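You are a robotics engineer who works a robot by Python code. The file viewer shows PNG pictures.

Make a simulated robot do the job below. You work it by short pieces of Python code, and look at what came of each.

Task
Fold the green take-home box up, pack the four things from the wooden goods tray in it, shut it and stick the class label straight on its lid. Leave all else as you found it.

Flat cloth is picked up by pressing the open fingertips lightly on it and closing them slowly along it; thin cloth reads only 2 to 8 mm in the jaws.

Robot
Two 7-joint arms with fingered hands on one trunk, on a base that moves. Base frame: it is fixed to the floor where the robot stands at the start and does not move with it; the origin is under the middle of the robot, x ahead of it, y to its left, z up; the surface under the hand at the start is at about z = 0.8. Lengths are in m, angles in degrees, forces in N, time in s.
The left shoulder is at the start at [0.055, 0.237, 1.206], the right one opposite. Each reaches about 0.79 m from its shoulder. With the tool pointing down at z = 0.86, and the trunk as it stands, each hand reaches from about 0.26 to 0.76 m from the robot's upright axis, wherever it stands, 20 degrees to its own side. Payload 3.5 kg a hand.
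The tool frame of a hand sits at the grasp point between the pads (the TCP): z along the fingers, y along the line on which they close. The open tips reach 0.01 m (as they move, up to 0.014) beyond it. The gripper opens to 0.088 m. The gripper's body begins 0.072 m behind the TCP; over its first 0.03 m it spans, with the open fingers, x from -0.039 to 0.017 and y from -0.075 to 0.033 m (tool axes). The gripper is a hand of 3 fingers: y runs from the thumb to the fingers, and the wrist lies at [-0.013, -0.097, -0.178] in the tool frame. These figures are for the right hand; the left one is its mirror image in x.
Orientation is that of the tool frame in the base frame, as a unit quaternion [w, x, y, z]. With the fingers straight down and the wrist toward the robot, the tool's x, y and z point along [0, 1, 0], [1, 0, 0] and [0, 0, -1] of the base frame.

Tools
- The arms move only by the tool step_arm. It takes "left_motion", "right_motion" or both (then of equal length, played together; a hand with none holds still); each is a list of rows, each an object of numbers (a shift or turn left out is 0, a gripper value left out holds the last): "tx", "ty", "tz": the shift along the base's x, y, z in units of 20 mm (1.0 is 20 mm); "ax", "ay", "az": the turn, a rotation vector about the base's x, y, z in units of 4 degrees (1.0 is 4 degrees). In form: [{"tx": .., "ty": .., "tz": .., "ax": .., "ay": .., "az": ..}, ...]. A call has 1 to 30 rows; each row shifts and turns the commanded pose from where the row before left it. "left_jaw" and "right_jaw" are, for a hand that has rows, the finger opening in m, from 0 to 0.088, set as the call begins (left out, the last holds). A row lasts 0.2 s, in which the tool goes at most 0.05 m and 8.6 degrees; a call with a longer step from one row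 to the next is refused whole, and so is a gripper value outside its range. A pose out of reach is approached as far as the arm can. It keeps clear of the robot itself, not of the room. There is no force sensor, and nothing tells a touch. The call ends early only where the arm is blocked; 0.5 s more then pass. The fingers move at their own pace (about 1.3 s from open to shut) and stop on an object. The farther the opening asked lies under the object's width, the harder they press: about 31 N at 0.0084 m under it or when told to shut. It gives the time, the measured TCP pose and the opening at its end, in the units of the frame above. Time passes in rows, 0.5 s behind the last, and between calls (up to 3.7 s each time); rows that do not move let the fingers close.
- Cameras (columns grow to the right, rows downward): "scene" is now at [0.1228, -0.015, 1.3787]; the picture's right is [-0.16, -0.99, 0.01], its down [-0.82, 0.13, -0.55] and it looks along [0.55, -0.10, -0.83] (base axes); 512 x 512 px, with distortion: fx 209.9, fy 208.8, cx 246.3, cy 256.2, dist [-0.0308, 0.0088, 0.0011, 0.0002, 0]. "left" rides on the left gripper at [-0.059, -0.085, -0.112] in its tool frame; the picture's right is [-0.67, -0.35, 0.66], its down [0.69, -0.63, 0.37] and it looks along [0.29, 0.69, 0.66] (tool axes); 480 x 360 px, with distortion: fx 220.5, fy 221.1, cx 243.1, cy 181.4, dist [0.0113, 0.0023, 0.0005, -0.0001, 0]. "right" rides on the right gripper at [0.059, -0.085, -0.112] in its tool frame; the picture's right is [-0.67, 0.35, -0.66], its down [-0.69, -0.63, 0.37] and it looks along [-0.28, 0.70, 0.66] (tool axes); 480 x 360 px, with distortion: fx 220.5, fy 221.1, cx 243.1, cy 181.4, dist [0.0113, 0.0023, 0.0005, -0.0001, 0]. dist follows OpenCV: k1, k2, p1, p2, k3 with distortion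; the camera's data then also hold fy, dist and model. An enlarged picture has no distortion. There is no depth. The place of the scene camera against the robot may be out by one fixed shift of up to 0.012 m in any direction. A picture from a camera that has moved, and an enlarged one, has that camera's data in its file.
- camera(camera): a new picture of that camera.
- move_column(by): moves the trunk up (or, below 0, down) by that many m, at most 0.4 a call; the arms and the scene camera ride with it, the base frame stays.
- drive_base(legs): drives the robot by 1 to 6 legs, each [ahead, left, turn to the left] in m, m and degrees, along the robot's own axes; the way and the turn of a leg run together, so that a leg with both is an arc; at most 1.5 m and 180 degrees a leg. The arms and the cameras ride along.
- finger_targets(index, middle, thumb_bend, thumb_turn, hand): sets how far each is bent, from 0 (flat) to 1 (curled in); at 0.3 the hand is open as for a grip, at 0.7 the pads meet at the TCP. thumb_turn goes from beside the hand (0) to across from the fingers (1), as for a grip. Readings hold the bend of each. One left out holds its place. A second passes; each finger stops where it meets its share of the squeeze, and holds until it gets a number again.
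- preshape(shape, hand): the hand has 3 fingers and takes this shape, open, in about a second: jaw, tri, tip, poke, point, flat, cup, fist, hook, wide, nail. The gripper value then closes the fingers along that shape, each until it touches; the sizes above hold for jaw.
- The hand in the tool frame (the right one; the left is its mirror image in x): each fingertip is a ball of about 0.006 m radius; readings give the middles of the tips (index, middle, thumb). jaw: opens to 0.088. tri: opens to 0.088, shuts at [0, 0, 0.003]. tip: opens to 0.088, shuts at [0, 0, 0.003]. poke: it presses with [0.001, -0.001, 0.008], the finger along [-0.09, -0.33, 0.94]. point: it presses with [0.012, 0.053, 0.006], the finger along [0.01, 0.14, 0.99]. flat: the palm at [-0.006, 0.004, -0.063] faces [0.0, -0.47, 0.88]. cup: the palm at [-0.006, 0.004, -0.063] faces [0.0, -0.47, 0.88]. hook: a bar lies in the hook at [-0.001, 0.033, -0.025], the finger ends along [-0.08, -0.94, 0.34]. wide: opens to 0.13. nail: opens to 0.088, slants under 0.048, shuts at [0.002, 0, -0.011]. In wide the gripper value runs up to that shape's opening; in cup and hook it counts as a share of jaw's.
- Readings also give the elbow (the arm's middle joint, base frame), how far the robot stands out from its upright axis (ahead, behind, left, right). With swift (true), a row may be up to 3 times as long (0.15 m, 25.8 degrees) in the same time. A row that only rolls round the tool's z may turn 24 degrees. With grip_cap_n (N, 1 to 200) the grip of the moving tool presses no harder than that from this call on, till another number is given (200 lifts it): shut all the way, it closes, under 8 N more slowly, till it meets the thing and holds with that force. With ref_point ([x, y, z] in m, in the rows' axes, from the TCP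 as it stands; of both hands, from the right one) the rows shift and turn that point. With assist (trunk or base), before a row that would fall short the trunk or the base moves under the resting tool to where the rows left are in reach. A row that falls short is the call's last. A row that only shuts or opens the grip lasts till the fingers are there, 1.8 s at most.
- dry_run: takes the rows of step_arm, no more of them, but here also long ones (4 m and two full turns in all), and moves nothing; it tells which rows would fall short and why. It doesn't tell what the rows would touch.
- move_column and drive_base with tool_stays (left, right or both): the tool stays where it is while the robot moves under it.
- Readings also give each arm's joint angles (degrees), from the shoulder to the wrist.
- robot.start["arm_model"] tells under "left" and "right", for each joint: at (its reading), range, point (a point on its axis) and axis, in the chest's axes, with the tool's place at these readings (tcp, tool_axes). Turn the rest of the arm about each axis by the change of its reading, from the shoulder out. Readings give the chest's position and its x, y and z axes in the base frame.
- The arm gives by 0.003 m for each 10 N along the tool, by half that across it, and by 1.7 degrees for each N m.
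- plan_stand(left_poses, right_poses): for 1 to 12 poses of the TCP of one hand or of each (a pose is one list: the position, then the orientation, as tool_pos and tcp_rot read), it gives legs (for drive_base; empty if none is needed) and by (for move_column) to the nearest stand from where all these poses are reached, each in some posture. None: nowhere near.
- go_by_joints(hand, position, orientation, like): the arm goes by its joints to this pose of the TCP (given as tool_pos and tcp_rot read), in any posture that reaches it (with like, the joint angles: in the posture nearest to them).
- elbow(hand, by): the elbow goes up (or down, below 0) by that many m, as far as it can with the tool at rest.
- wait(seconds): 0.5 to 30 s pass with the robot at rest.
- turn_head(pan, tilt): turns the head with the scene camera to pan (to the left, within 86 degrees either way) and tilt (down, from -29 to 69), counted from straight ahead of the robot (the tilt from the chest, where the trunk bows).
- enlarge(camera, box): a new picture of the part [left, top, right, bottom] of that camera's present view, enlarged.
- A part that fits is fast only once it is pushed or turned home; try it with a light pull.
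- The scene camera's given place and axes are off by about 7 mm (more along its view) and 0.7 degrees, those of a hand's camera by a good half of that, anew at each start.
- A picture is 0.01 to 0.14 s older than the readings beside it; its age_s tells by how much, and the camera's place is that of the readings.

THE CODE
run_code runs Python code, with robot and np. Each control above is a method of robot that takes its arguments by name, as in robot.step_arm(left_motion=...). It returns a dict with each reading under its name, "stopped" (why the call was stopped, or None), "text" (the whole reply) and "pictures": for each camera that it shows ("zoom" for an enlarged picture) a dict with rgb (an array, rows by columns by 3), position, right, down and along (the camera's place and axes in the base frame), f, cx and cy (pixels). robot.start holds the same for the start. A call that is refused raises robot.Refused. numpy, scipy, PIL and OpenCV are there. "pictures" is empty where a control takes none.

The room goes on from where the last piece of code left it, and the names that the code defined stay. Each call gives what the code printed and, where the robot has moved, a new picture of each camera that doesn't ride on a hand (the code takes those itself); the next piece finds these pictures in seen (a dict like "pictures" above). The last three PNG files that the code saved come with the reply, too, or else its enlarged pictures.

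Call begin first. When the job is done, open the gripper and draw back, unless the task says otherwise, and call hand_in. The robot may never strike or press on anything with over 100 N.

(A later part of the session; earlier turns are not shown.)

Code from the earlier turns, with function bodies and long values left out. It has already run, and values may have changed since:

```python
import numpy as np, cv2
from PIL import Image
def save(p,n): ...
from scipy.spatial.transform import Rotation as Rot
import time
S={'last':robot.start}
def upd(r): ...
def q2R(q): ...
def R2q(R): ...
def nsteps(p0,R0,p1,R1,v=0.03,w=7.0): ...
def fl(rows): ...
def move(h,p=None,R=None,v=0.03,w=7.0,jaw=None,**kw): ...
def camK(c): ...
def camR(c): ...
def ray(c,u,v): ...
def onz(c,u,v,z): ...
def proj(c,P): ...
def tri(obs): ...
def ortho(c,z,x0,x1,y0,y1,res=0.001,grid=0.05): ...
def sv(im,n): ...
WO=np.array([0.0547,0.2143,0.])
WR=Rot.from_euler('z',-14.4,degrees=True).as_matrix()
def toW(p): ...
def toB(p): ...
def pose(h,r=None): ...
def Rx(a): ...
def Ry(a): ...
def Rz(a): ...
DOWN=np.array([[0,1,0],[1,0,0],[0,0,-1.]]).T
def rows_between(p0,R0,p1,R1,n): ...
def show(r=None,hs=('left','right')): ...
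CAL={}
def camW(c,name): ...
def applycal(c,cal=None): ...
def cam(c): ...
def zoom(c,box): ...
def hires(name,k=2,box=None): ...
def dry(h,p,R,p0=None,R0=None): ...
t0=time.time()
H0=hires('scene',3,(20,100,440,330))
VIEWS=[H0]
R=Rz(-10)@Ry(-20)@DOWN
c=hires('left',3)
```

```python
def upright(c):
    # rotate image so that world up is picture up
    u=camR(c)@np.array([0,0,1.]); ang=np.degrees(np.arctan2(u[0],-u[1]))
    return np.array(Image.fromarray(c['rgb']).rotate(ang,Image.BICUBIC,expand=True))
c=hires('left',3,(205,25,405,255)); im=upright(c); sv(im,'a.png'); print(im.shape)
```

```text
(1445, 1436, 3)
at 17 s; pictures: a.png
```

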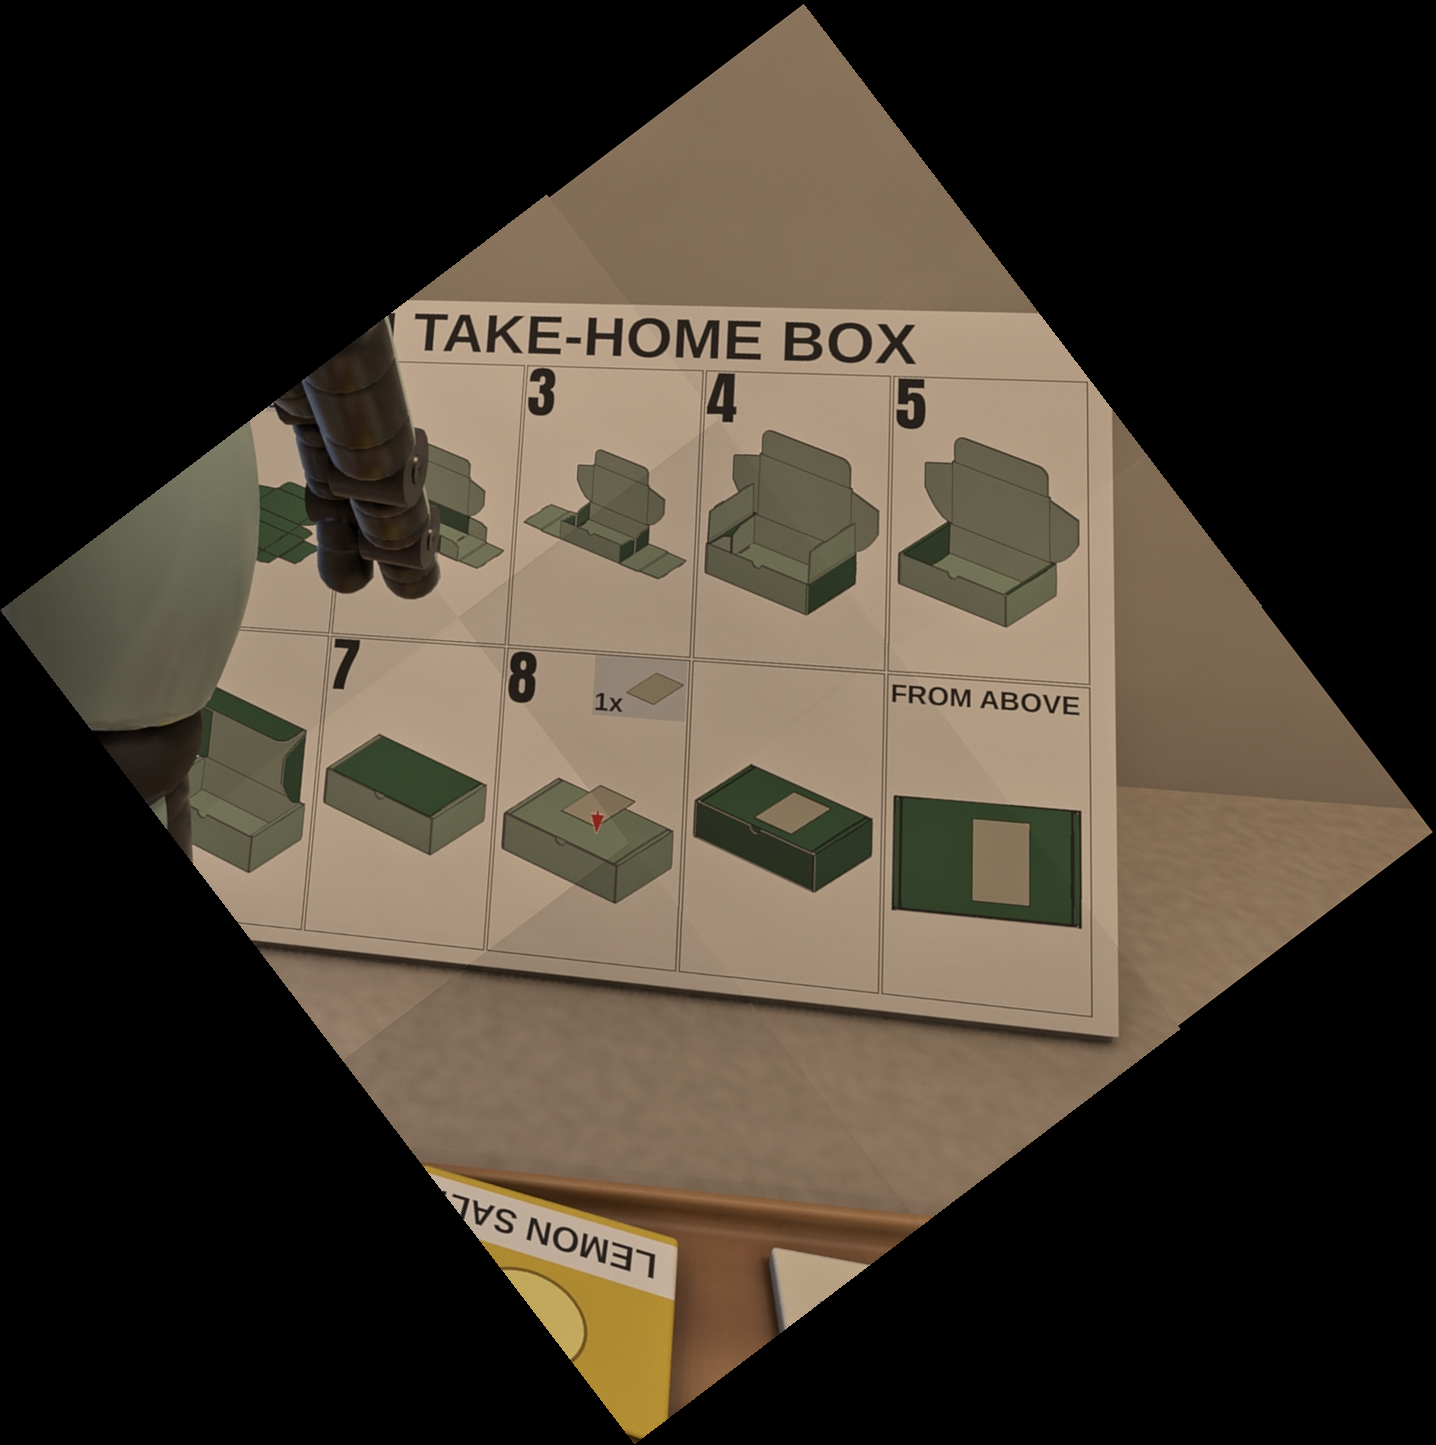

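```python
PL=[((0.45,0.50,1.0),Rz(0)@DOWN),((0.45,0.36,1.02),Rz(15)@Ry(20)@DOWN),((0.45,0.25,1.0),Rz(-40)@DOWN),((0.42,0.14,1.0),Rx(-20)@DOWN),((0.52,0.15,1.0),Rz(-70)@Ry(10)@DOWN),((0.42,0.10,0.98),Rz(-20)@Ry(20)@Rx(15)@DOWN)]
for p,R in PL:
    t=dry('left',p,R)
    if 'every row' not in t: print('skip',p,t); continue
    r=move('left',p,R); show(hs=['left'])
    VIEWS.append(hires('left',2))
def sheet(cs,n,w=640):
    ims=[cv2.resize(c['rgb'] if isinstance(c,dict) else c,(w,int(w*0.75)),interpolation=cv2.INTER_AREA) for c in cs]
    while len(ims)%n: ims.append(ims[0]*0)
    return np.vstack([np.hstack(ims[i:i+n]) for i in range(0,len(ims),n)])
sv(sheet(VIEWS[3:],3,480),'a.png')
```

```text
left [0.4504 0.4992 1.0007] z [ 0.001  0.004 -1.   ] y [1.    0.    0.001] open 0.0877 jaw elb [0.08  0.538 1.267] j [10.2, 104.7, -21.2, 102.6, 100.7, -41.2, 28.3]
t 18.3 stopped None chest [-0.0011  0.0016  1.1995]
left [0.4509 0.3613 1.021 ] z [-0.327 -0.087 -0.941] y [ 0.91   0.241 -0.339] open 0.0877 jaw elb [0.172 0.515 1.204] j [49.1, 83.4, -37.5, 109.7, 108.2, -100.5, 83.9]
t 20.4 stopped None chest [0.     0.0015 1.2003]
left [0.4513 0.2485 0.999 ] z [-0.008  0.005 -1.   ] y [ 0.766 -0.642 -0.009] open 0.0877 jaw elb [0.171 0.509 1.135] j [35.4, 72.3, -24.8, 120.1, 96.9, -76.1, 29.7]
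t 22.6 stopped None chest [-0.0003  0.0022  1.2003]
left [0.4191 0.1392 1.0003] z [ 0.007 -0.344 -0.939] y [1.    0.002 0.007] open 0.0877 jaw elb [0.213 0.471 1.092] j [41.5, 60.3, -35.9, 136.8, 72.6, -93.3, 107.4]
t 24.6 stopped None chest [-0.0003  0.002   1.2003]
left [0.5201 0.151  1.0011] z [-0.063  0.164 -0.984] y [ 0.335 -0.926 -0.176] open 0.0877 jaw elb [0.298 0.4   1.121] j [61.9, 47.9, -40.2, 91.3, 112.3, -97.7, 7.4]
t 27.8 stopped None chest [-0.0001  0.0001  1.1994]
left [0.4187 0.1005 0.9802] z [-0.223  0.362 -0.905] y [ 0.886 -0.312 -0.343] open 0.0877 jaw elb [0.331 0.363 1.178] j [78.1, 45.4, -68.8, 117.2, 101.9, -117.7, 98.3]
t 29.9 stopped None chest [-0.002  -0.0008  1.2   ]
at 30 s; pictures: scene, a.png
```

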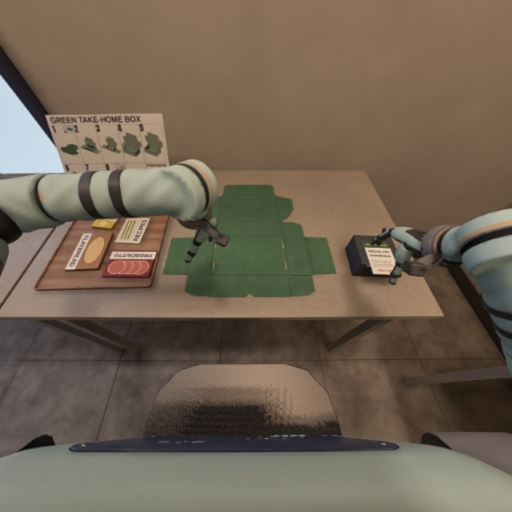

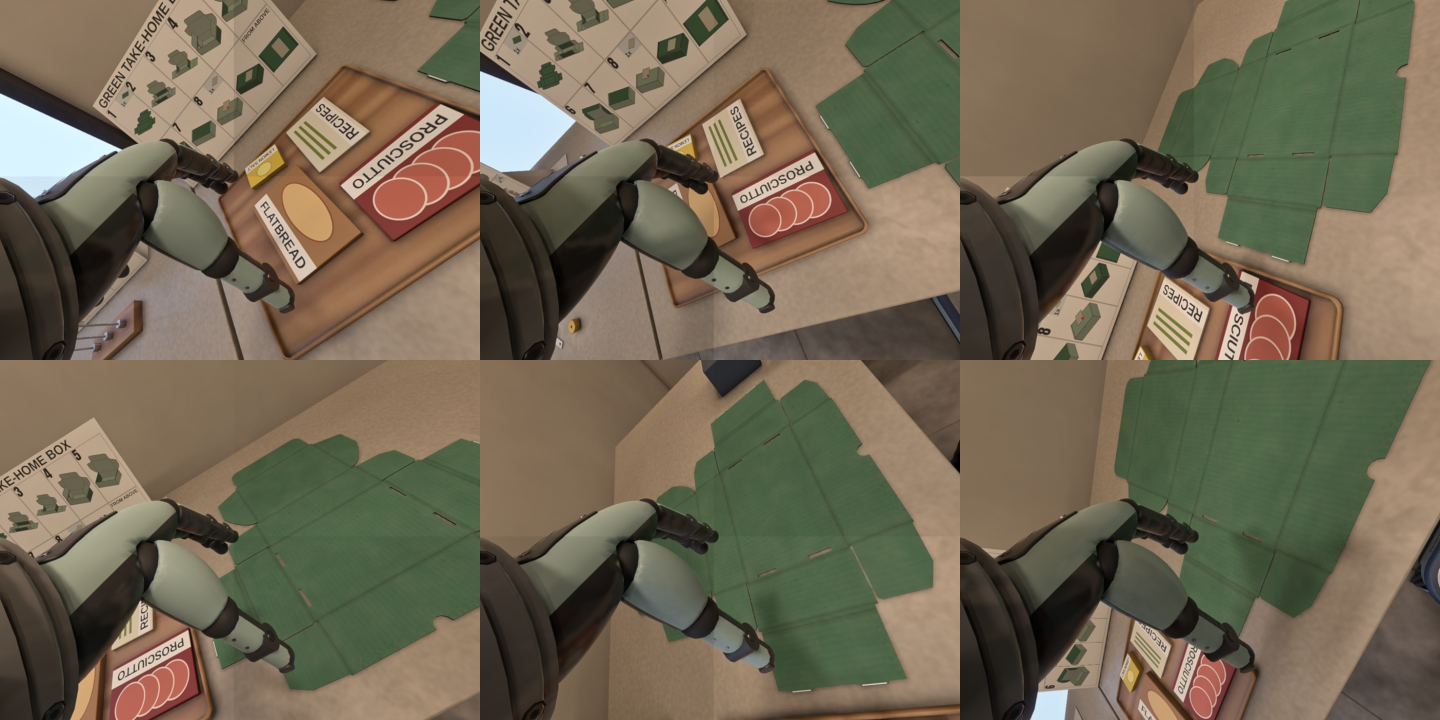

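```python
r=move('left',[0.36,0.42,1.04],DOWN)
PR=[((0.42,-0.42,1.04),Rz(0)@DOWN),((0.45,-0.25,1.02),Rz(40)@DOWN),((0.42,-0.14,1.0),Rx(20)@DOWN),((0.52,-0.12,1.0),Rz(70)@Ry(10)@DOWN),((0.42,-0.08,0.98),Rz(20)@Ry(20)@Rx(-15)@DOWN),((0.50,0.08,1.0),Rz(40)@DOWN),((0.55,0.15,1.0),Rz(25)@Ry(-10)@DOWN)]
n0=len(VIEWS)
for p,R in PR:
    t=dry('right',p,R)
    if 'every row' not in t: print('skip',p,t); continue
    r=move('right',p,R); show(hs=['right'])
    VIEWS.append(hires('right',2))
sv(sheet(VIEWS[n0:],3,480),'a.png')
r=move('right',[0.36,-0.40,1.04],DOWN)
```

```text
right [ 0.4208 -0.4226  1.0397] z [-0.002  0.001 -1.   ] y [ 1.    -0.002 -0.002] open 0.0876 jaw elb [ 0.119 -0.474  1.023] j [15.7, 50.8, 24.0, 120.2, 96.8, -124.7, 56.8]
t 35.5 stopped None chest [-0.0015  0.0005  1.199 ]
right [ 0.4496 -0.2487  1.0211] z [ 0.006 -0.008 -1.   ] y [ 0.763  0.646 -0.001] open 0.0876 jaw elb [ 0.195 -0.418  1.006] j [30.4, 39.8, 3.2, 120.1, 103.2, -123.3, 38.4]
t 37.2 stopped None chest [-0.0009  0.0027  1.1978]
right [ 0.4194 -0.1399  1.0009] z [ 0.005  0.347 -0.938] y [1.    0.001 0.006] open 0.0876 jaw elb [ 0.185 -0.365  0.963] j [26.9, 28.5, -12.0, 135.0, 76.8, -124.7, 94.5]
t 39.4 stopped None chest [-0.0013  0.0024  1.1979]
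right [ 0.5213 -0.1193  0.9989] z [-0.062 -0.167 -0.984] y [ 0.338  0.924 -0.178] open 0.0876 jaw elb [ 0.301 -0.317  1.048] j [54.5, 25.7, -17.3, 89.4, 104.3, -126.7, 17.9]
t 42.0 stopped None chest [0.0009 0.0022 1.1995]
right [ 0.4187 -0.0792  0.9789] z [-0.216 -0.355 -0.91 ] y [ 0.888  0.317 -0.334] open 0.0876 jaw elb [ 0.324 -0.333  1.1  ] j [65.6, 34.2, -53.2, 114.7, 105.6, -141.3, 105.5]
t 44.0 stopped None chest [-0.0005  0.0021  1.1985]
right [0.5    0.0799 1.0014] z [-0.011 -0.001 -1.   ] y [ 0.763  0.647 -0.009] open 0.0876 jaw elb [ 0.318 -0.229  1.058] j [63.3, 12.1, -39.8, 91.7, 69.8, -103.4, 57.5]
t 45.6 stopped None chest [-0.0003  0.0024  1.1985]
right [0.5497 0.1495 0.9997] z [ 0.163  0.068 -0.984] y [0.893 0.414 0.176] open 0.0876 jaw elb [ 0.329 -0.173  1.091] j [72.5, 4.6, -49.9, 75.8, 48.9, -87.9, 72.7]
t 46.6 stopped None chest [-0.0002  0.0035  1.1983]
at 51 s; pictures: scene, a.png
```

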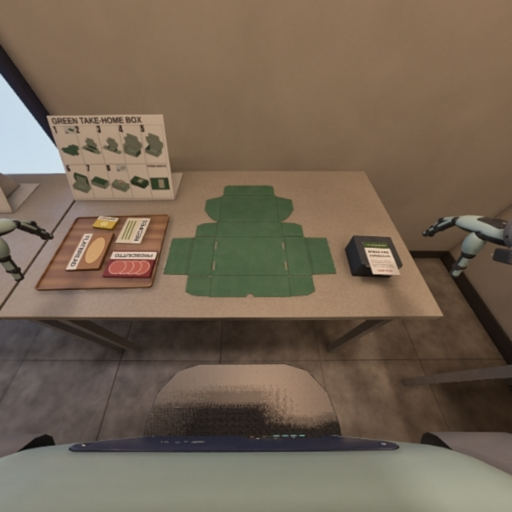

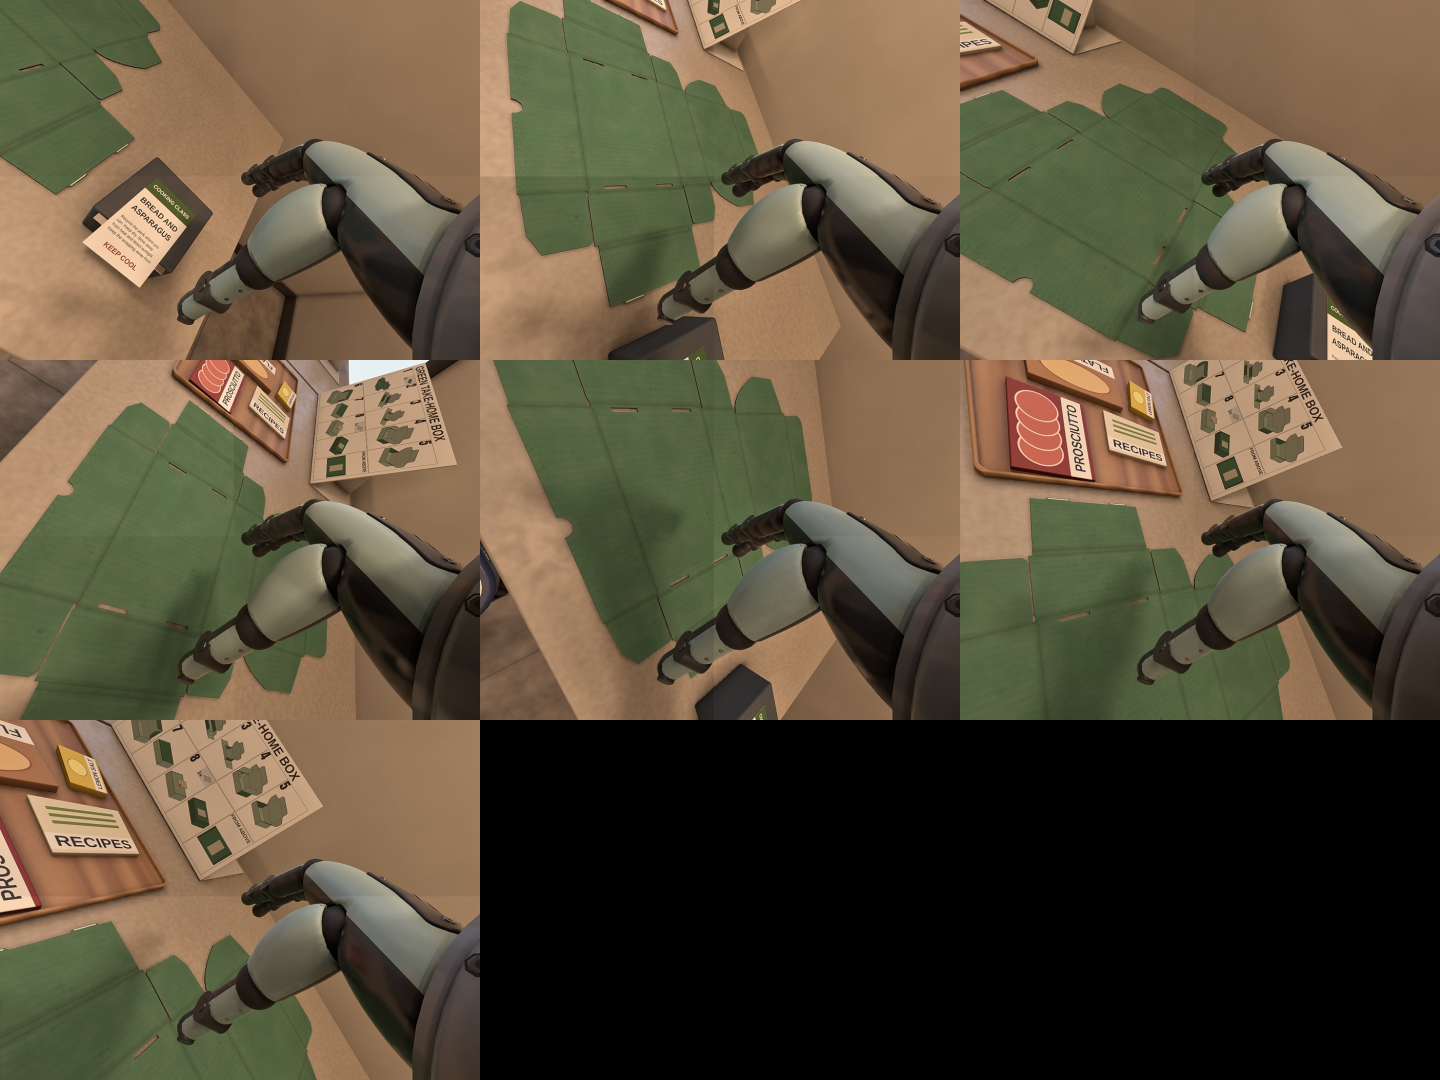

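```python
VIEWS.append(hires('scene',3,(20,100,440,330)))
upd(robot.turn_head(pan=25,tilt=40)); VIEWS.append(hires('scene',3,(130,130,500,460)))
upd(robot.turn_head(pan=-15,tilt=62)); VIEWS.append(hires('scene',3,(0,80,400,330)))
upd(robot.turn_head(pan=0,tilt=50))
import pickle; pickle.dump(VIEWS,open('views.pkl','wb'))
sift=cv2.SIFT_create(contrastThreshold=0.015)
X0,X1,Y0,Y1,RES=0.3,1.05,-0.45,0.7,0.0007
def handmask(c):
    h,w=c['rgb'].shape[:2]; m=np.full((h,w),255,np.uint8)
    if c['name']!='scene':
        poly=np.array([(0,165),(60,175),(130,135),(185,132),(245,170),(245,198),(215,205),(300,275),(305,325),(270,325),(150,255),(85,310),(85,360),(0,360)],float)
        if c['name']=='right': poly[:,0]=486-poly[:,0]; poly[[0,-1],0]=500
        uv=np.stack([(poly[:,0]-243.1)/220.5*c['f']+c['cx'],(poly[:,1]-181.4)/220.5*c['f']+c['cy']],1)
        cv2.fillPoly(m,[uv.astype(np.int32)],0); m=cv2.erode(m,np.ones((15,15),np.uint8))
    m[c['rgb'].sum(2)==0]=0
    return m
F=[]
for c in VIEWS:
    im=ortho(c,0.8,X0,X1,Y0,Y1,RES,0); d=dict(c); d['rgb']=handmask(c); mk=ortho(d,0.8,X0,X1,Y0,Y1,RES,0)
    mk=cv2.erode((mk>200).astype(np.uint8)*255,np.ones((11,11),np.uint8))
    kp,de=sift.detectAndCompute(cv2.cvtColor(im,cv2.COLOR_RGB2GRAY),mk)
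    P=np.array([[X1-k.pt[1]*RES,Y1-k.pt[0]*RES,0.8] for k in kp]); F.append((P,proj(c,P),de)); print(c['name'],len(kp),end='; ')
def rays(c,uv):
    d=np.column_stack([(uv[:,0]-c['cx'])/c['f'],(uv[:,1]-c['cy'])/c['f'],np.ones(len(uv))])@camR(c); return d/np.linalg.norm(d,axis=1)[:,None]
M=[]; bf=cv2.BFMatcher()
for i in range(len(VIEWS)):
    for j in range(i):
        if np.linalg.norm(VIEWS[i]['position']-VIEWS[j]['position'])<0.08: continue
        ms=bf.knnMatch(F[i][2],F[j][2],k=2)
        g=[(a.queryIdx,a.trainIdx) for a,b in ms if a.distance<0.7*b.distance]
        if len(g)<5: continue
        g=np.array(g); ok=np.linalg.norm(F[i][0][g[:,0]]-F[j][0][g[:,1]],axis=1)<0.05
        g=g[ok]
        if len(g)>=5:
            if len(g)>80: g=g[np.random.permutation(len(g))[:80]]
            M.append((i,j,F[i][1][g[:,0]],F[j][1][g[:,1]]))
print(len(M),sum(len(m[2]) for m in M)); print([(m[0],m[1],len(m[2])) for m in M])
```

```text
scene 1738; left 367; left 481; left 842; left 860; left 501; left 378; left 295; left 395; right 535; right 734; right 915; right 1472; right 262; right 1908; right 1499; scene 1745; scene 2048; scene 2396; 141 6484
[(1, 0, 64), (2, 0, 30), (2, 1, 47), (3, 0, 80), (3, 1, 37), (3, 2, 64), (4, 0, 80), (4, 1, 24), (4, 2, 17), (4, 3, 80), (5, 0, 80), (5, 1, 8), (5, 2, 7), (5, 3, 42), (5, 4, 50), (6, 0, 80), (6, 3, 56), (6, 4, 73), (6, 5, 69), (7, 0, 18), (7, 4, 5), (7, 5, 22), (7, 6, 17), (8, 0, 72), (8, 1, 13), (8, 2, 14), (8, 3, 36), (8, 4, 29), (8, 5, 17), (8, 6, 46), (8, 7, 6), (9, 0, 12), (9, 5, 9), (9, 6, 7), (9, 7, 5), (10, 0, 24), (10, 4, 6), (10, 5, 13), (10, 6, 14), (10, 7, 6), (10, 8, 9), (10, 9, 12), (11, 0, 42), (11, 1, 17), (11, 2, 11), (11, 3, 19), (11, 4, 29), (11, 5, 13), (11, 6, 8), (11, 8, 12), (11, 9, 13), (11, 10, 76), (12,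 0, 80), (12, 1, 17), (12, 2, 21), (12, 3, 80), (12, 4, 80), (12, 5, 43), (12, 6, 65), (12, 7, 14), (12, 8, 71), (12, 9, 9), (12, 10, 80), (12, 11, 77), (13, 0, 12), (13, 5, 6), (13, 6, 12), (13, 7, 5), (13, 10, 20), (13, 11, 23), (14, 0, 80), (14, 1, 49), (14, 2, 28), (14, 3, 80), (14, 4, 80), (14, 5, 63), (14, 6, 69), (14, 7, 7), (14, 9, 10), (14, 10, 19), (14, 11, 65), (14, 12, 80), (14, 13, 7), (15, 0, 80), (15, 1, 80), (15, 2, 66), (15, 3, 71), (15, 4, 80), (15, 5, 51), (15, 6, 8), (15, 8, 35), (15, 9, 12), (15, 11, 48), (15, 12, 65), (15, 13, 6), (15, 14, 80), (16, 1, 80), (16, 2, 47), (16, 3, 80), (16, 4, 80), (16, 5, 80), (16, 6, 80), (16, 7, 21), (16, 8, 80), (16, 9, 24), (16, 10, 40), (16, 11, 63), (16, 12, 80), (16, 13, 16), (16, 14, 80), (16, 15, 80), (17, 1, 65), (17, 2, 41), (17, 3, 80), (17, 4, 80), (17, 5, 80), (17, 6, 80), (17, 7, 24), (17, 8, 80), (17, 9, 23), (17, 10, 37), (17, 11, 62), (17, 12, 80), (17, 13, 29), (17, 14, 80), (17, 15, 80), (18, 1, 80), (18, 2, 72), (18, 3, 80), (18, 4, 80), (18, 5, 80), (18, 6, 80), (18, 7, 23), (18, 8, 80), (18, 9, 21), (18, 10, 37), (18, 11, 61), (18, 12, 80), (18, 13, 24), (18, 14, 80), (18, 15, 80)]
at 55 s; pictures: scene, 176_zoom.png, 177_zoom.png, 178_zoom.png
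```

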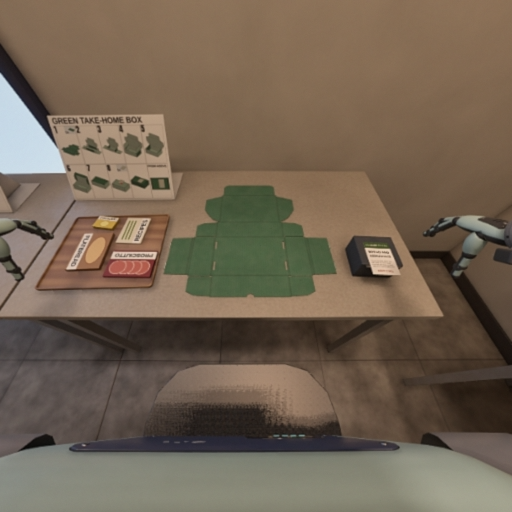

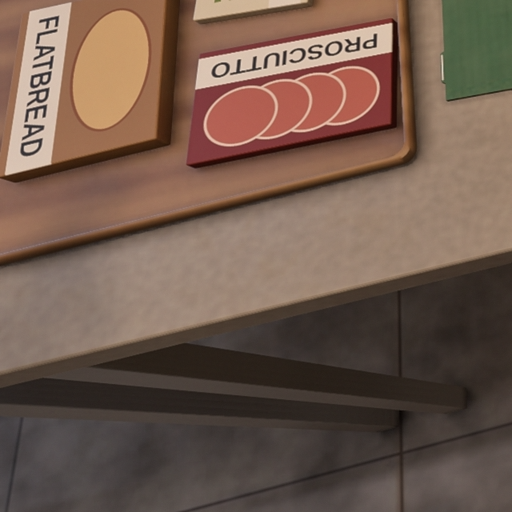

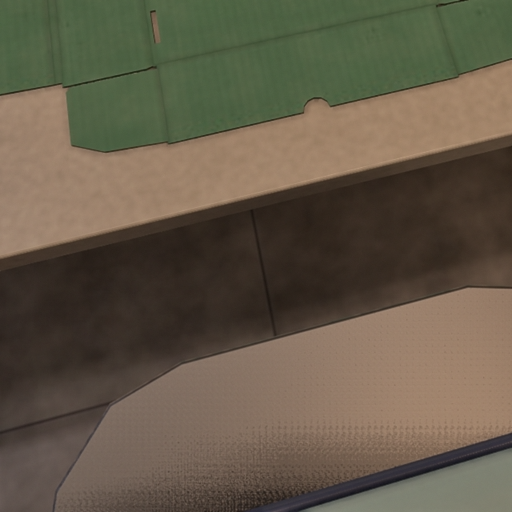

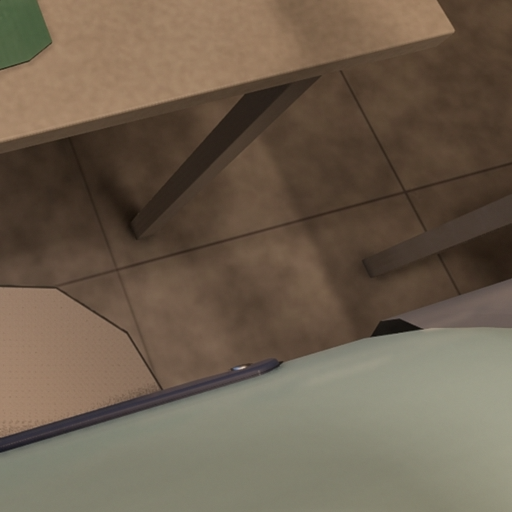

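```python
from scipy.optimize import least_squares
NV=len(VIEWS)
def unpack(x): return {'left':x[0:6],'right':x[6:12],'scene':x[12:21]}
def views_for(x):
    cal=unpack(x); out=[]
    for k,c in enumerate(VIEWS):
        d=applycal(c,cal); e=x[21+6*k:27+6*k]
        d['position']=d['position']+e[:3]; R=Rot.from_rotvec(e[3:]).as_matrix()@camR(d); d['right'],d['down'],d['along']=R; out.append(d)
    return out
def epi(V,m):
    i,j,a,b=m; da=rays(V[i],a); db=rays(V[j],b); n=np.cross(da,db); n/=np.linalg.norm(n,axis=1)[:,None]
    return n@(V[j]['position']-V[i]['position'])
sig=np.concatenate([[.004]*3,[.007]*3,[.004]*3,[.007]*3,[.007]*3,[.012]*3,[.008]*3,np.tile([.0004]*3+[.002]*3,NV)])
def res(x,M_):
    V=views_for(x); return np.concatenate([epi(V,m)/0.0005 for m in M_]+[3*x/sig])
x=np.zeros(21+6*NV)
s=least_squares(res,x,args=(M,),loss='soft_l1',f_scale=1.0,x_scale=sig,max_nfev=25); x=s.x
V=views_for(x); M2=[]
for m in M:
    ok=abs(epi(V,m))<0.001
    if ok.sum()>3: M2.append((m[0],m[1],m[2][ok],m[3][ok]))
s=least_squares(res,x,args=(M2,),x_scale=sig,max_nfev=25); x=s.x; V=views_for(x)
print(unpack(x)); print(np.std(np.concatenate([epi(V,m) for m in M2])),sum(len(m[2]) for m in M2))
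print(x[21:].reshape(-1,6).std(0))
pts=[]
for i,j,a,b in M2:
    da=rays(V[i],a); db=rays(V[j],b)
    for u,v in zip(da,db):
        if abs(u@v)>0.96: continue
        t=np.linalg.lstsq(np.stack([u,-v],1),V[j]['position']-V[i]['position'],rcond=None)[0]; pts.append(V[i]['position']+t[0]*u)
pts=np.array(pts)
m=(abs(pts[:,1])<0.3)&(pts[:,2]<0.83); print(np.percentile(pts[m,2],[5,25,50,75,95]),m.sum())
CAL.update(unpack(x)); VC=V
sv(ortho(V[16],0.8,0.28,1.0,-0.55,0.72),'a.png')
```

```text
{'left': array([ 0.0003, -0.0007, -0.0053, -0.0025, -0.0039,  0.0097]), 'right': array([ 0.0033, -0.0018,  0.0031, -0.0069,  0.0003, -0.0026]), 'scene': array([ 0.0044,  0.0025, -0.002 ,  0.0082, -0.0032, -0.0035, -0.0025, -0.0031, -0.0045])}
0.00029860848975766017 5437
[0.0002 0.0001 0.0002 0.0019 0.001  0.0014]
[0.799  0.8011 0.8027 0.8036 0.8052] 823
at 55 s; pictures: a.png
```

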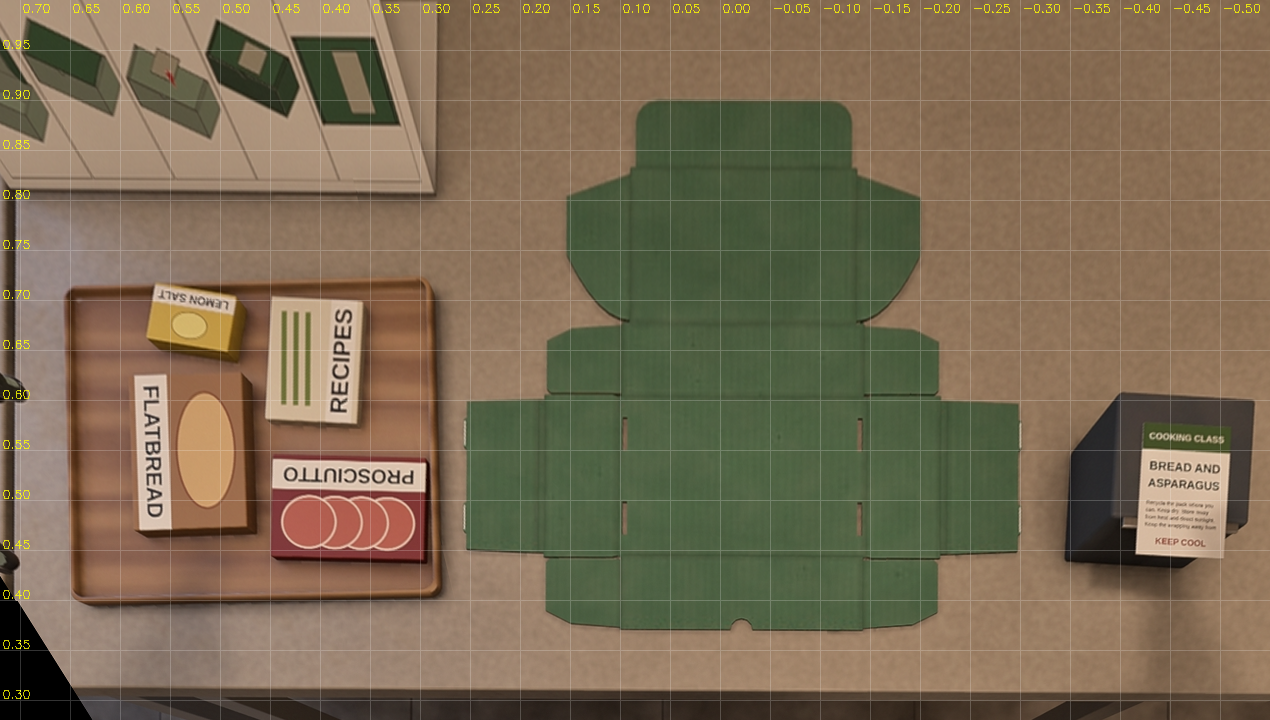

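```python
Hs=hires('scene',3,(160,175,345,305))
sv(ortho(Hs,0.803,0.35,0.92,-0.32,0.28,0.0005,0.05),'a.png')
z=hires('right',2,(0,0,160,200)); save(z,'b.png')
```

```text
at 55 s; pictures: a.png, b.png
```

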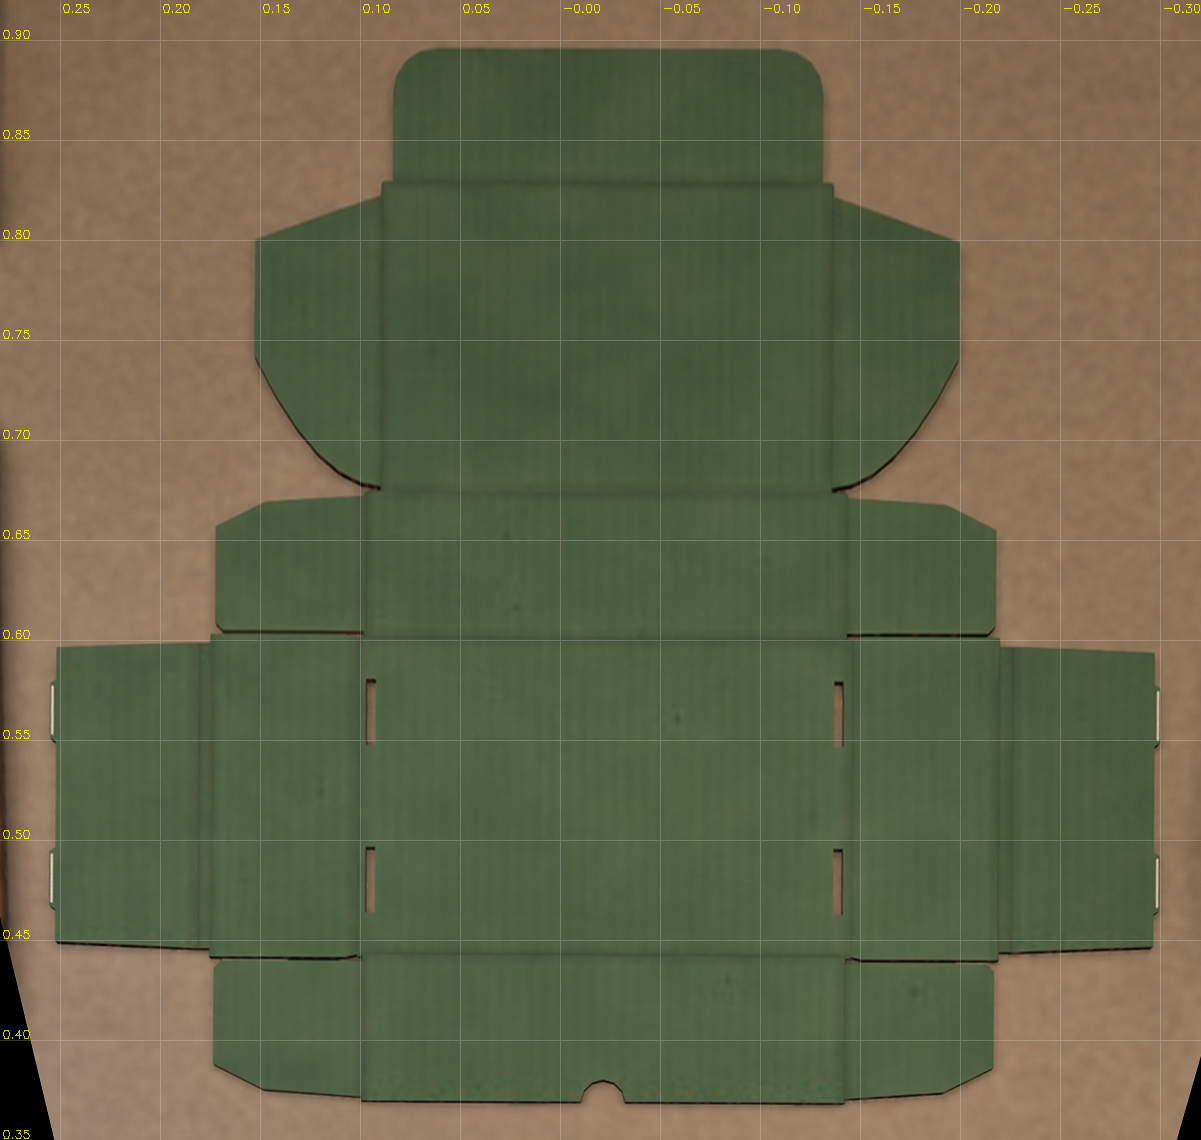

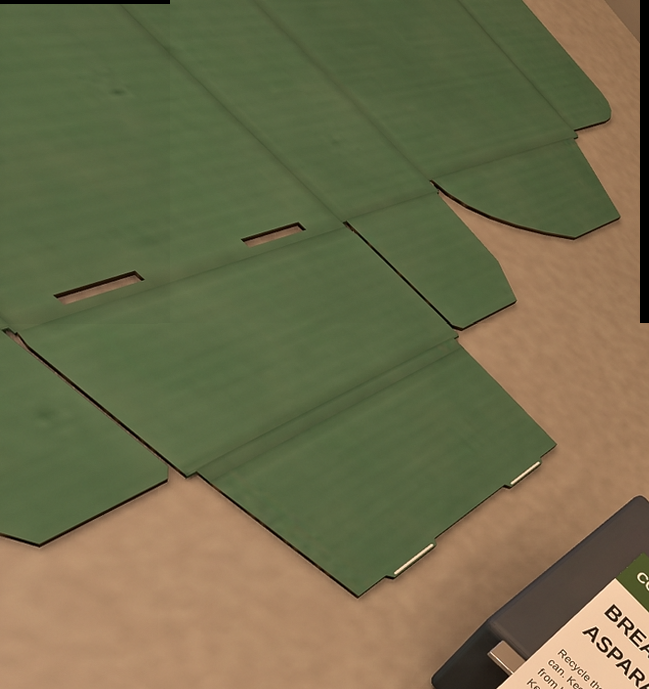

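```python
def RZY(z,y):
    z=np.array(z,float); z/=np.linalg.norm(z); y=np.array(y,float); y-=z*(y@z); y/=np.linalg.norm(y); return np.stack([np.cross(y,z),y,z],1)
def RXZ(x,z):
    x=np.array(x,float); x/=np.linalg.norm(x); z=np.array(z,float); z-=x*(x@z); z/=np.linalg.norm(z); return np.stack([x,np.cross(z,x),z],1)
cp=Hs['position']; print(cp)
p=np.array([0.40,0.0,1.05]); R=RXZ(cp-p,[0.2,1,0.2])
print(R, dry('right',p,R))
r=move('right',p,R); show()
def toolview(c,h,x=0.0,res=0.0003,yr=(-0.13,0.11),zr=(-0.2,0.03)):
    p,R=pose(h)
    ys=np.arange(yr[0],yr[1],res); zs=np.arange(zr[0],zr[1],res); Y,Z=np.meshgrid(ys,zs)
    P=np.stack([np.full(Y.size,x),Y.ravel(),Z.ravel()],1)@R.T+p
    uv=proj(c,P).astype(np.float32); im=np.ascontiguousarray(cv2.remap(c['rgb'],uv[:,0].reshape(Y.shape),uv[:,1].reshape(Y.shape),cv2.INTER_CUBIC))
    ov=im.copy()
    for y in np.arange(np.ceil(yr[0]/.02)*.02,yr[1],0.02):
        j=int(round((y-yr[0])/res)); cv2.line(ov,(j,0),(j,im.shape[0]),(255,255,255),1); cv2.putText(im,'%.2f'%y,(j+2,12),0,0.4,(255,255,0),1)
    for z in np.arange(np.ceil(zr[0]/.02)*.02,zr[1],0.02):
        j=int(round((z-zr[0])/res)); cv2.line(ov,(0,j),(im.shape[1],j),(255,255,255),1); cv2.putText(im,'%.2f'%z,(2,j-2),0,0.4,(255,255,0),1)
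    im=cv2.addWeighted(im,0.8,ov,0.2,0)
    for t in S['last'][h+'_fingertips']: cv2.circle(im,(int((t[1]-yr[0])/res),int((t[2]-zr[0])/res)),3,(255,0,0),-1)
    return im
c=hires('scene',2,(190,150,390,350)); save(c,'a.png'); sv(toolview(c,'right'),'b.png')
```

```text
[ 0.1179 -0.0071  1.3786]
[[-0.6513  0.7332  0.1957]
 [-0.0163 -0.2713  0.9623]
 [ 0.7587  0.6236  0.1887]] every row is in reach
right fingertips at the last pose, as now bent (base frame): [[0.472, 0.097, 1.085], [0.482, 0.096, 1.075], [0.411, 0.14, 1.019]]
left [0.3586 0.4193 1.0399] z [ 0.004 -0.005 -1.   ] y [ 1.    -0.002  0.004] open 0.0877 jaw elb [0.02  0.491 1.365] j [40.1, 129.2, -55.8, 133.4, 87.1, -28.5, 50.2]
right [0.3994 0.0013 1.05  ] z [0.205 0.961 0.187] y [ 0.734 -0.277  0.62 ] open 0.0876 jaw elb [ 0.03  -0.221  0.894] j [-1.7, -1.9, -17.7, 112.3, 130.1, -35.4, -40.1]
t 58.6 stopped None chest [-0.0014  0.0024  1.1981]
at 59 s; pictures: scene, a.png, b.png
```

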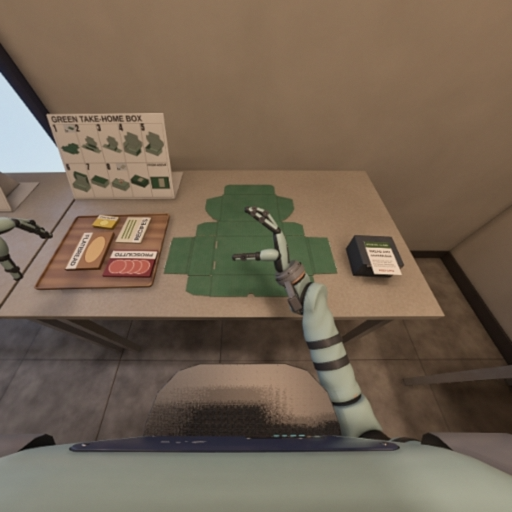

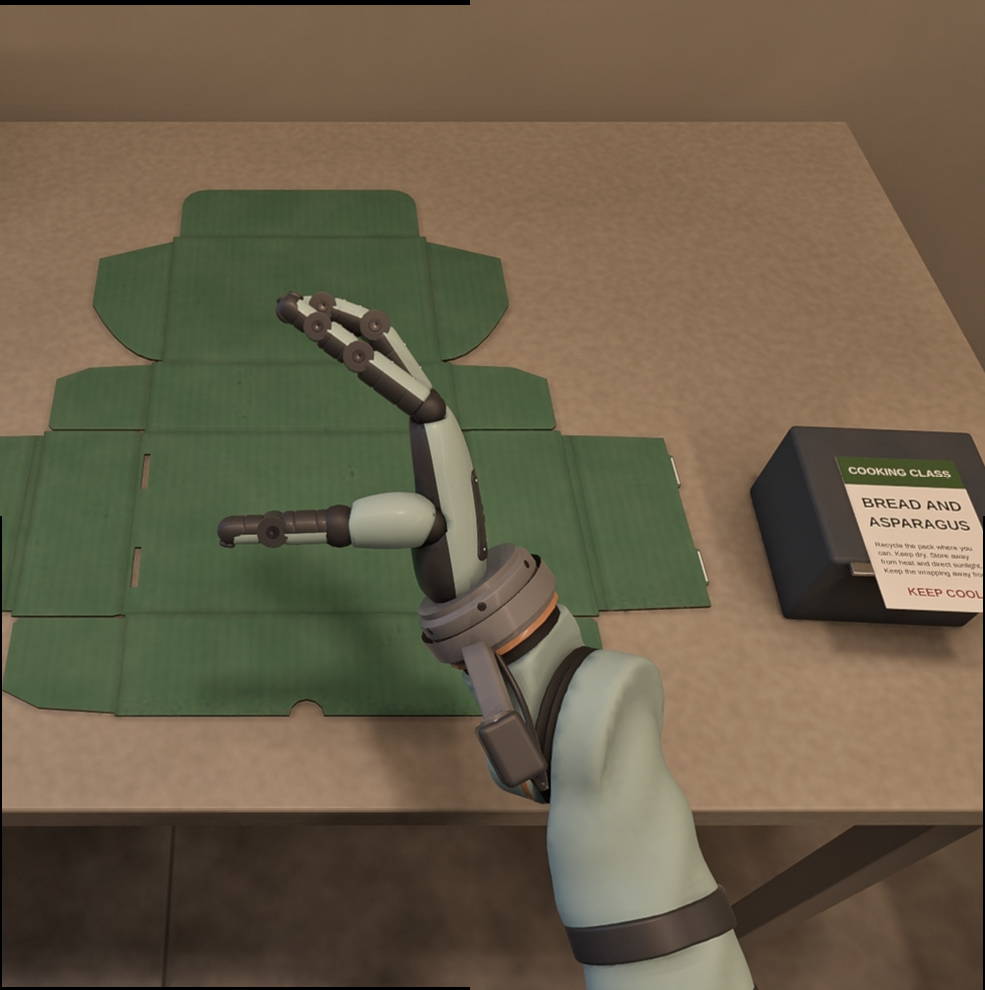

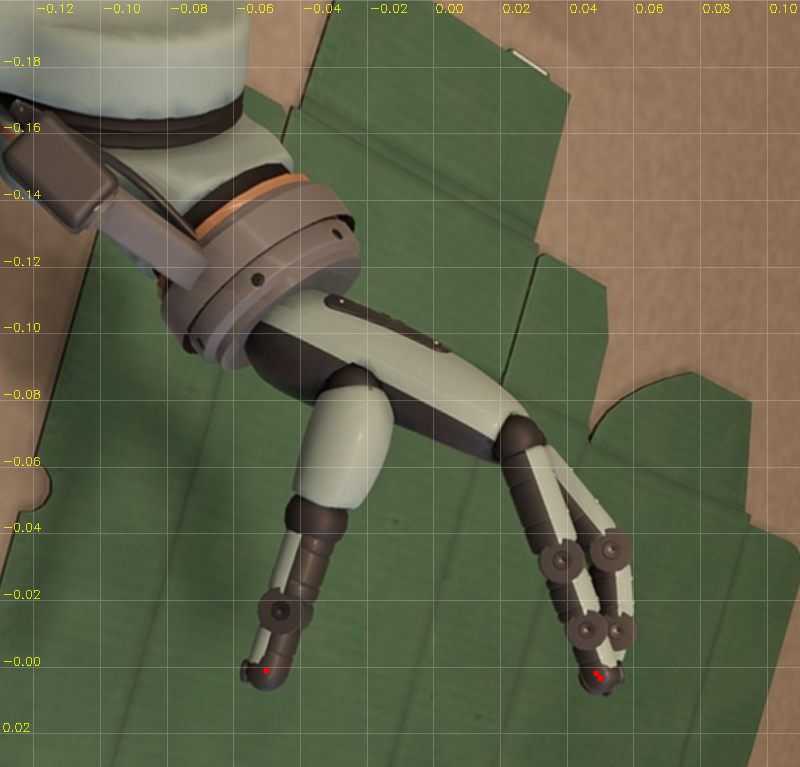

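```python
def jaw(h,w,n=1,**kw):
    return upd(robot.step_arm(**{h+'_motion':[{'tx':0.0}]*n,h+'_jaw':w},**kw))
def shape(h,s): return upd(robot.preshape(shape=s,hand=h))
def snap(lbl,h='right'):
    c=zoom('scene',(210,175,310,300)); im=toolview(c,h,res=0.0003,yr=(-0.085,0.105),zr=(-0.12,0.02)); r=S['last']
    cv2.putText(im,lbl,(250,40),0,0.8,(255,255,255),2); print(lbl,r[h+'_opening'],r[h+'_bend'],r[h+'_fingertips']); return im
ims=[]
shape('right','nail'); ims.append(snap('nail open'))
for w in [0.048,0.02,0.0]:
    jaw('right',w); ims.append(snap('nail %.3f'%w))
sv(np.vstack([np.hstack(ims[:2]),np.hstack(ims[2:])]),'a.png')
ims=[]
shape('right','jaw'); jaw('right',0.03); ims.append(snap('jaw .03'))
jaw('right',0.0); ims.append(snap('jaw 0'))
for s_ in ['poke','point','flat','wide']:
    shape('right',s_); ims.append(snap(s_))
sv(np.vstack([np.hstack(ims[:2]),np.hstack(ims[2:4]),np.hstack(ims[4:])]),'b.png')
```

```text
nail open 0.0882 [0.3, 0.92, 0.33, 0.97] [[0.0007, 0.0495, 0.002], [-0.0074, -0.0033, -0.0383], [0.0002, -0.0501, 0.0011]]
nail 0.048 0.0477 [0.55, 0.93, 0.38, 1.0] [[0.0001, 0.03, -0.0097], [-0.0074, -0.0028, -0.0405], [-0.0004, -0.0294, -0.0115]]
nail 0.020 0.0199 [0.71, 0.93, 0.5, 1.0] [[0.0017, 0.0162, -0.0096], [-0.0076, -0.0028, -0.0388], [0.0018, -0.0152, -0.012]]
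nail 0.000 0.0001 [0.76, 0.93, 0.55, 1.0] [[0.003, 0.003, -0.0101], [-0.0071, -0.003, -0.0393], [0.0017, -0.0063, -0.0112]]
jaw .03 0.0294 [0.57, 0.57, 0.57, 1.0] [[0.005, 0.0212, 0.0034], [-0.0088, 0.0206, 0.0029], [0.0001, -0.0224, 0.003]]
jaw 0 0.0 [0.71, 0.72, 0.7, 1.0] [[0.0053, 0.0031, 0.0027], [-0.0092, -0.0003, 0.0026], [-0.0019, 0.0018, 0.0005]]
poke 0.0 [0.57, 0.91, 0.0, 0.05] [[0.0003, 0.0143, 0.0057], [-0.0068, -0.0024, -0.0371], [0.0271, 0.0341, -0.0255]]
point 0.0 [0.27, 0.96, 1.0, 0.6] [[0.0106, 0.052, 0.0017], [-0.0084, -0.0075, -0.0441], [0.0159, 0.0283, -0.0225]]
flat 0.0 [0.02, 0.06, 0.33, 0.05] [[0.0106, 0.0791, -0.0179], [-0.009, 0.0829, -0.0091], [0.0365, 0.0471, -0.0403]]
wide 0.1084 [0.13, 0.13, 0.02, 0.77] [[0.006, 0.0699, -0.0116], [-0.0088, 0.0734, -0.0105], [0.0089, -0.0624, -0.0066]]
at 75 s; pictures: scene, a.png, b.png
```

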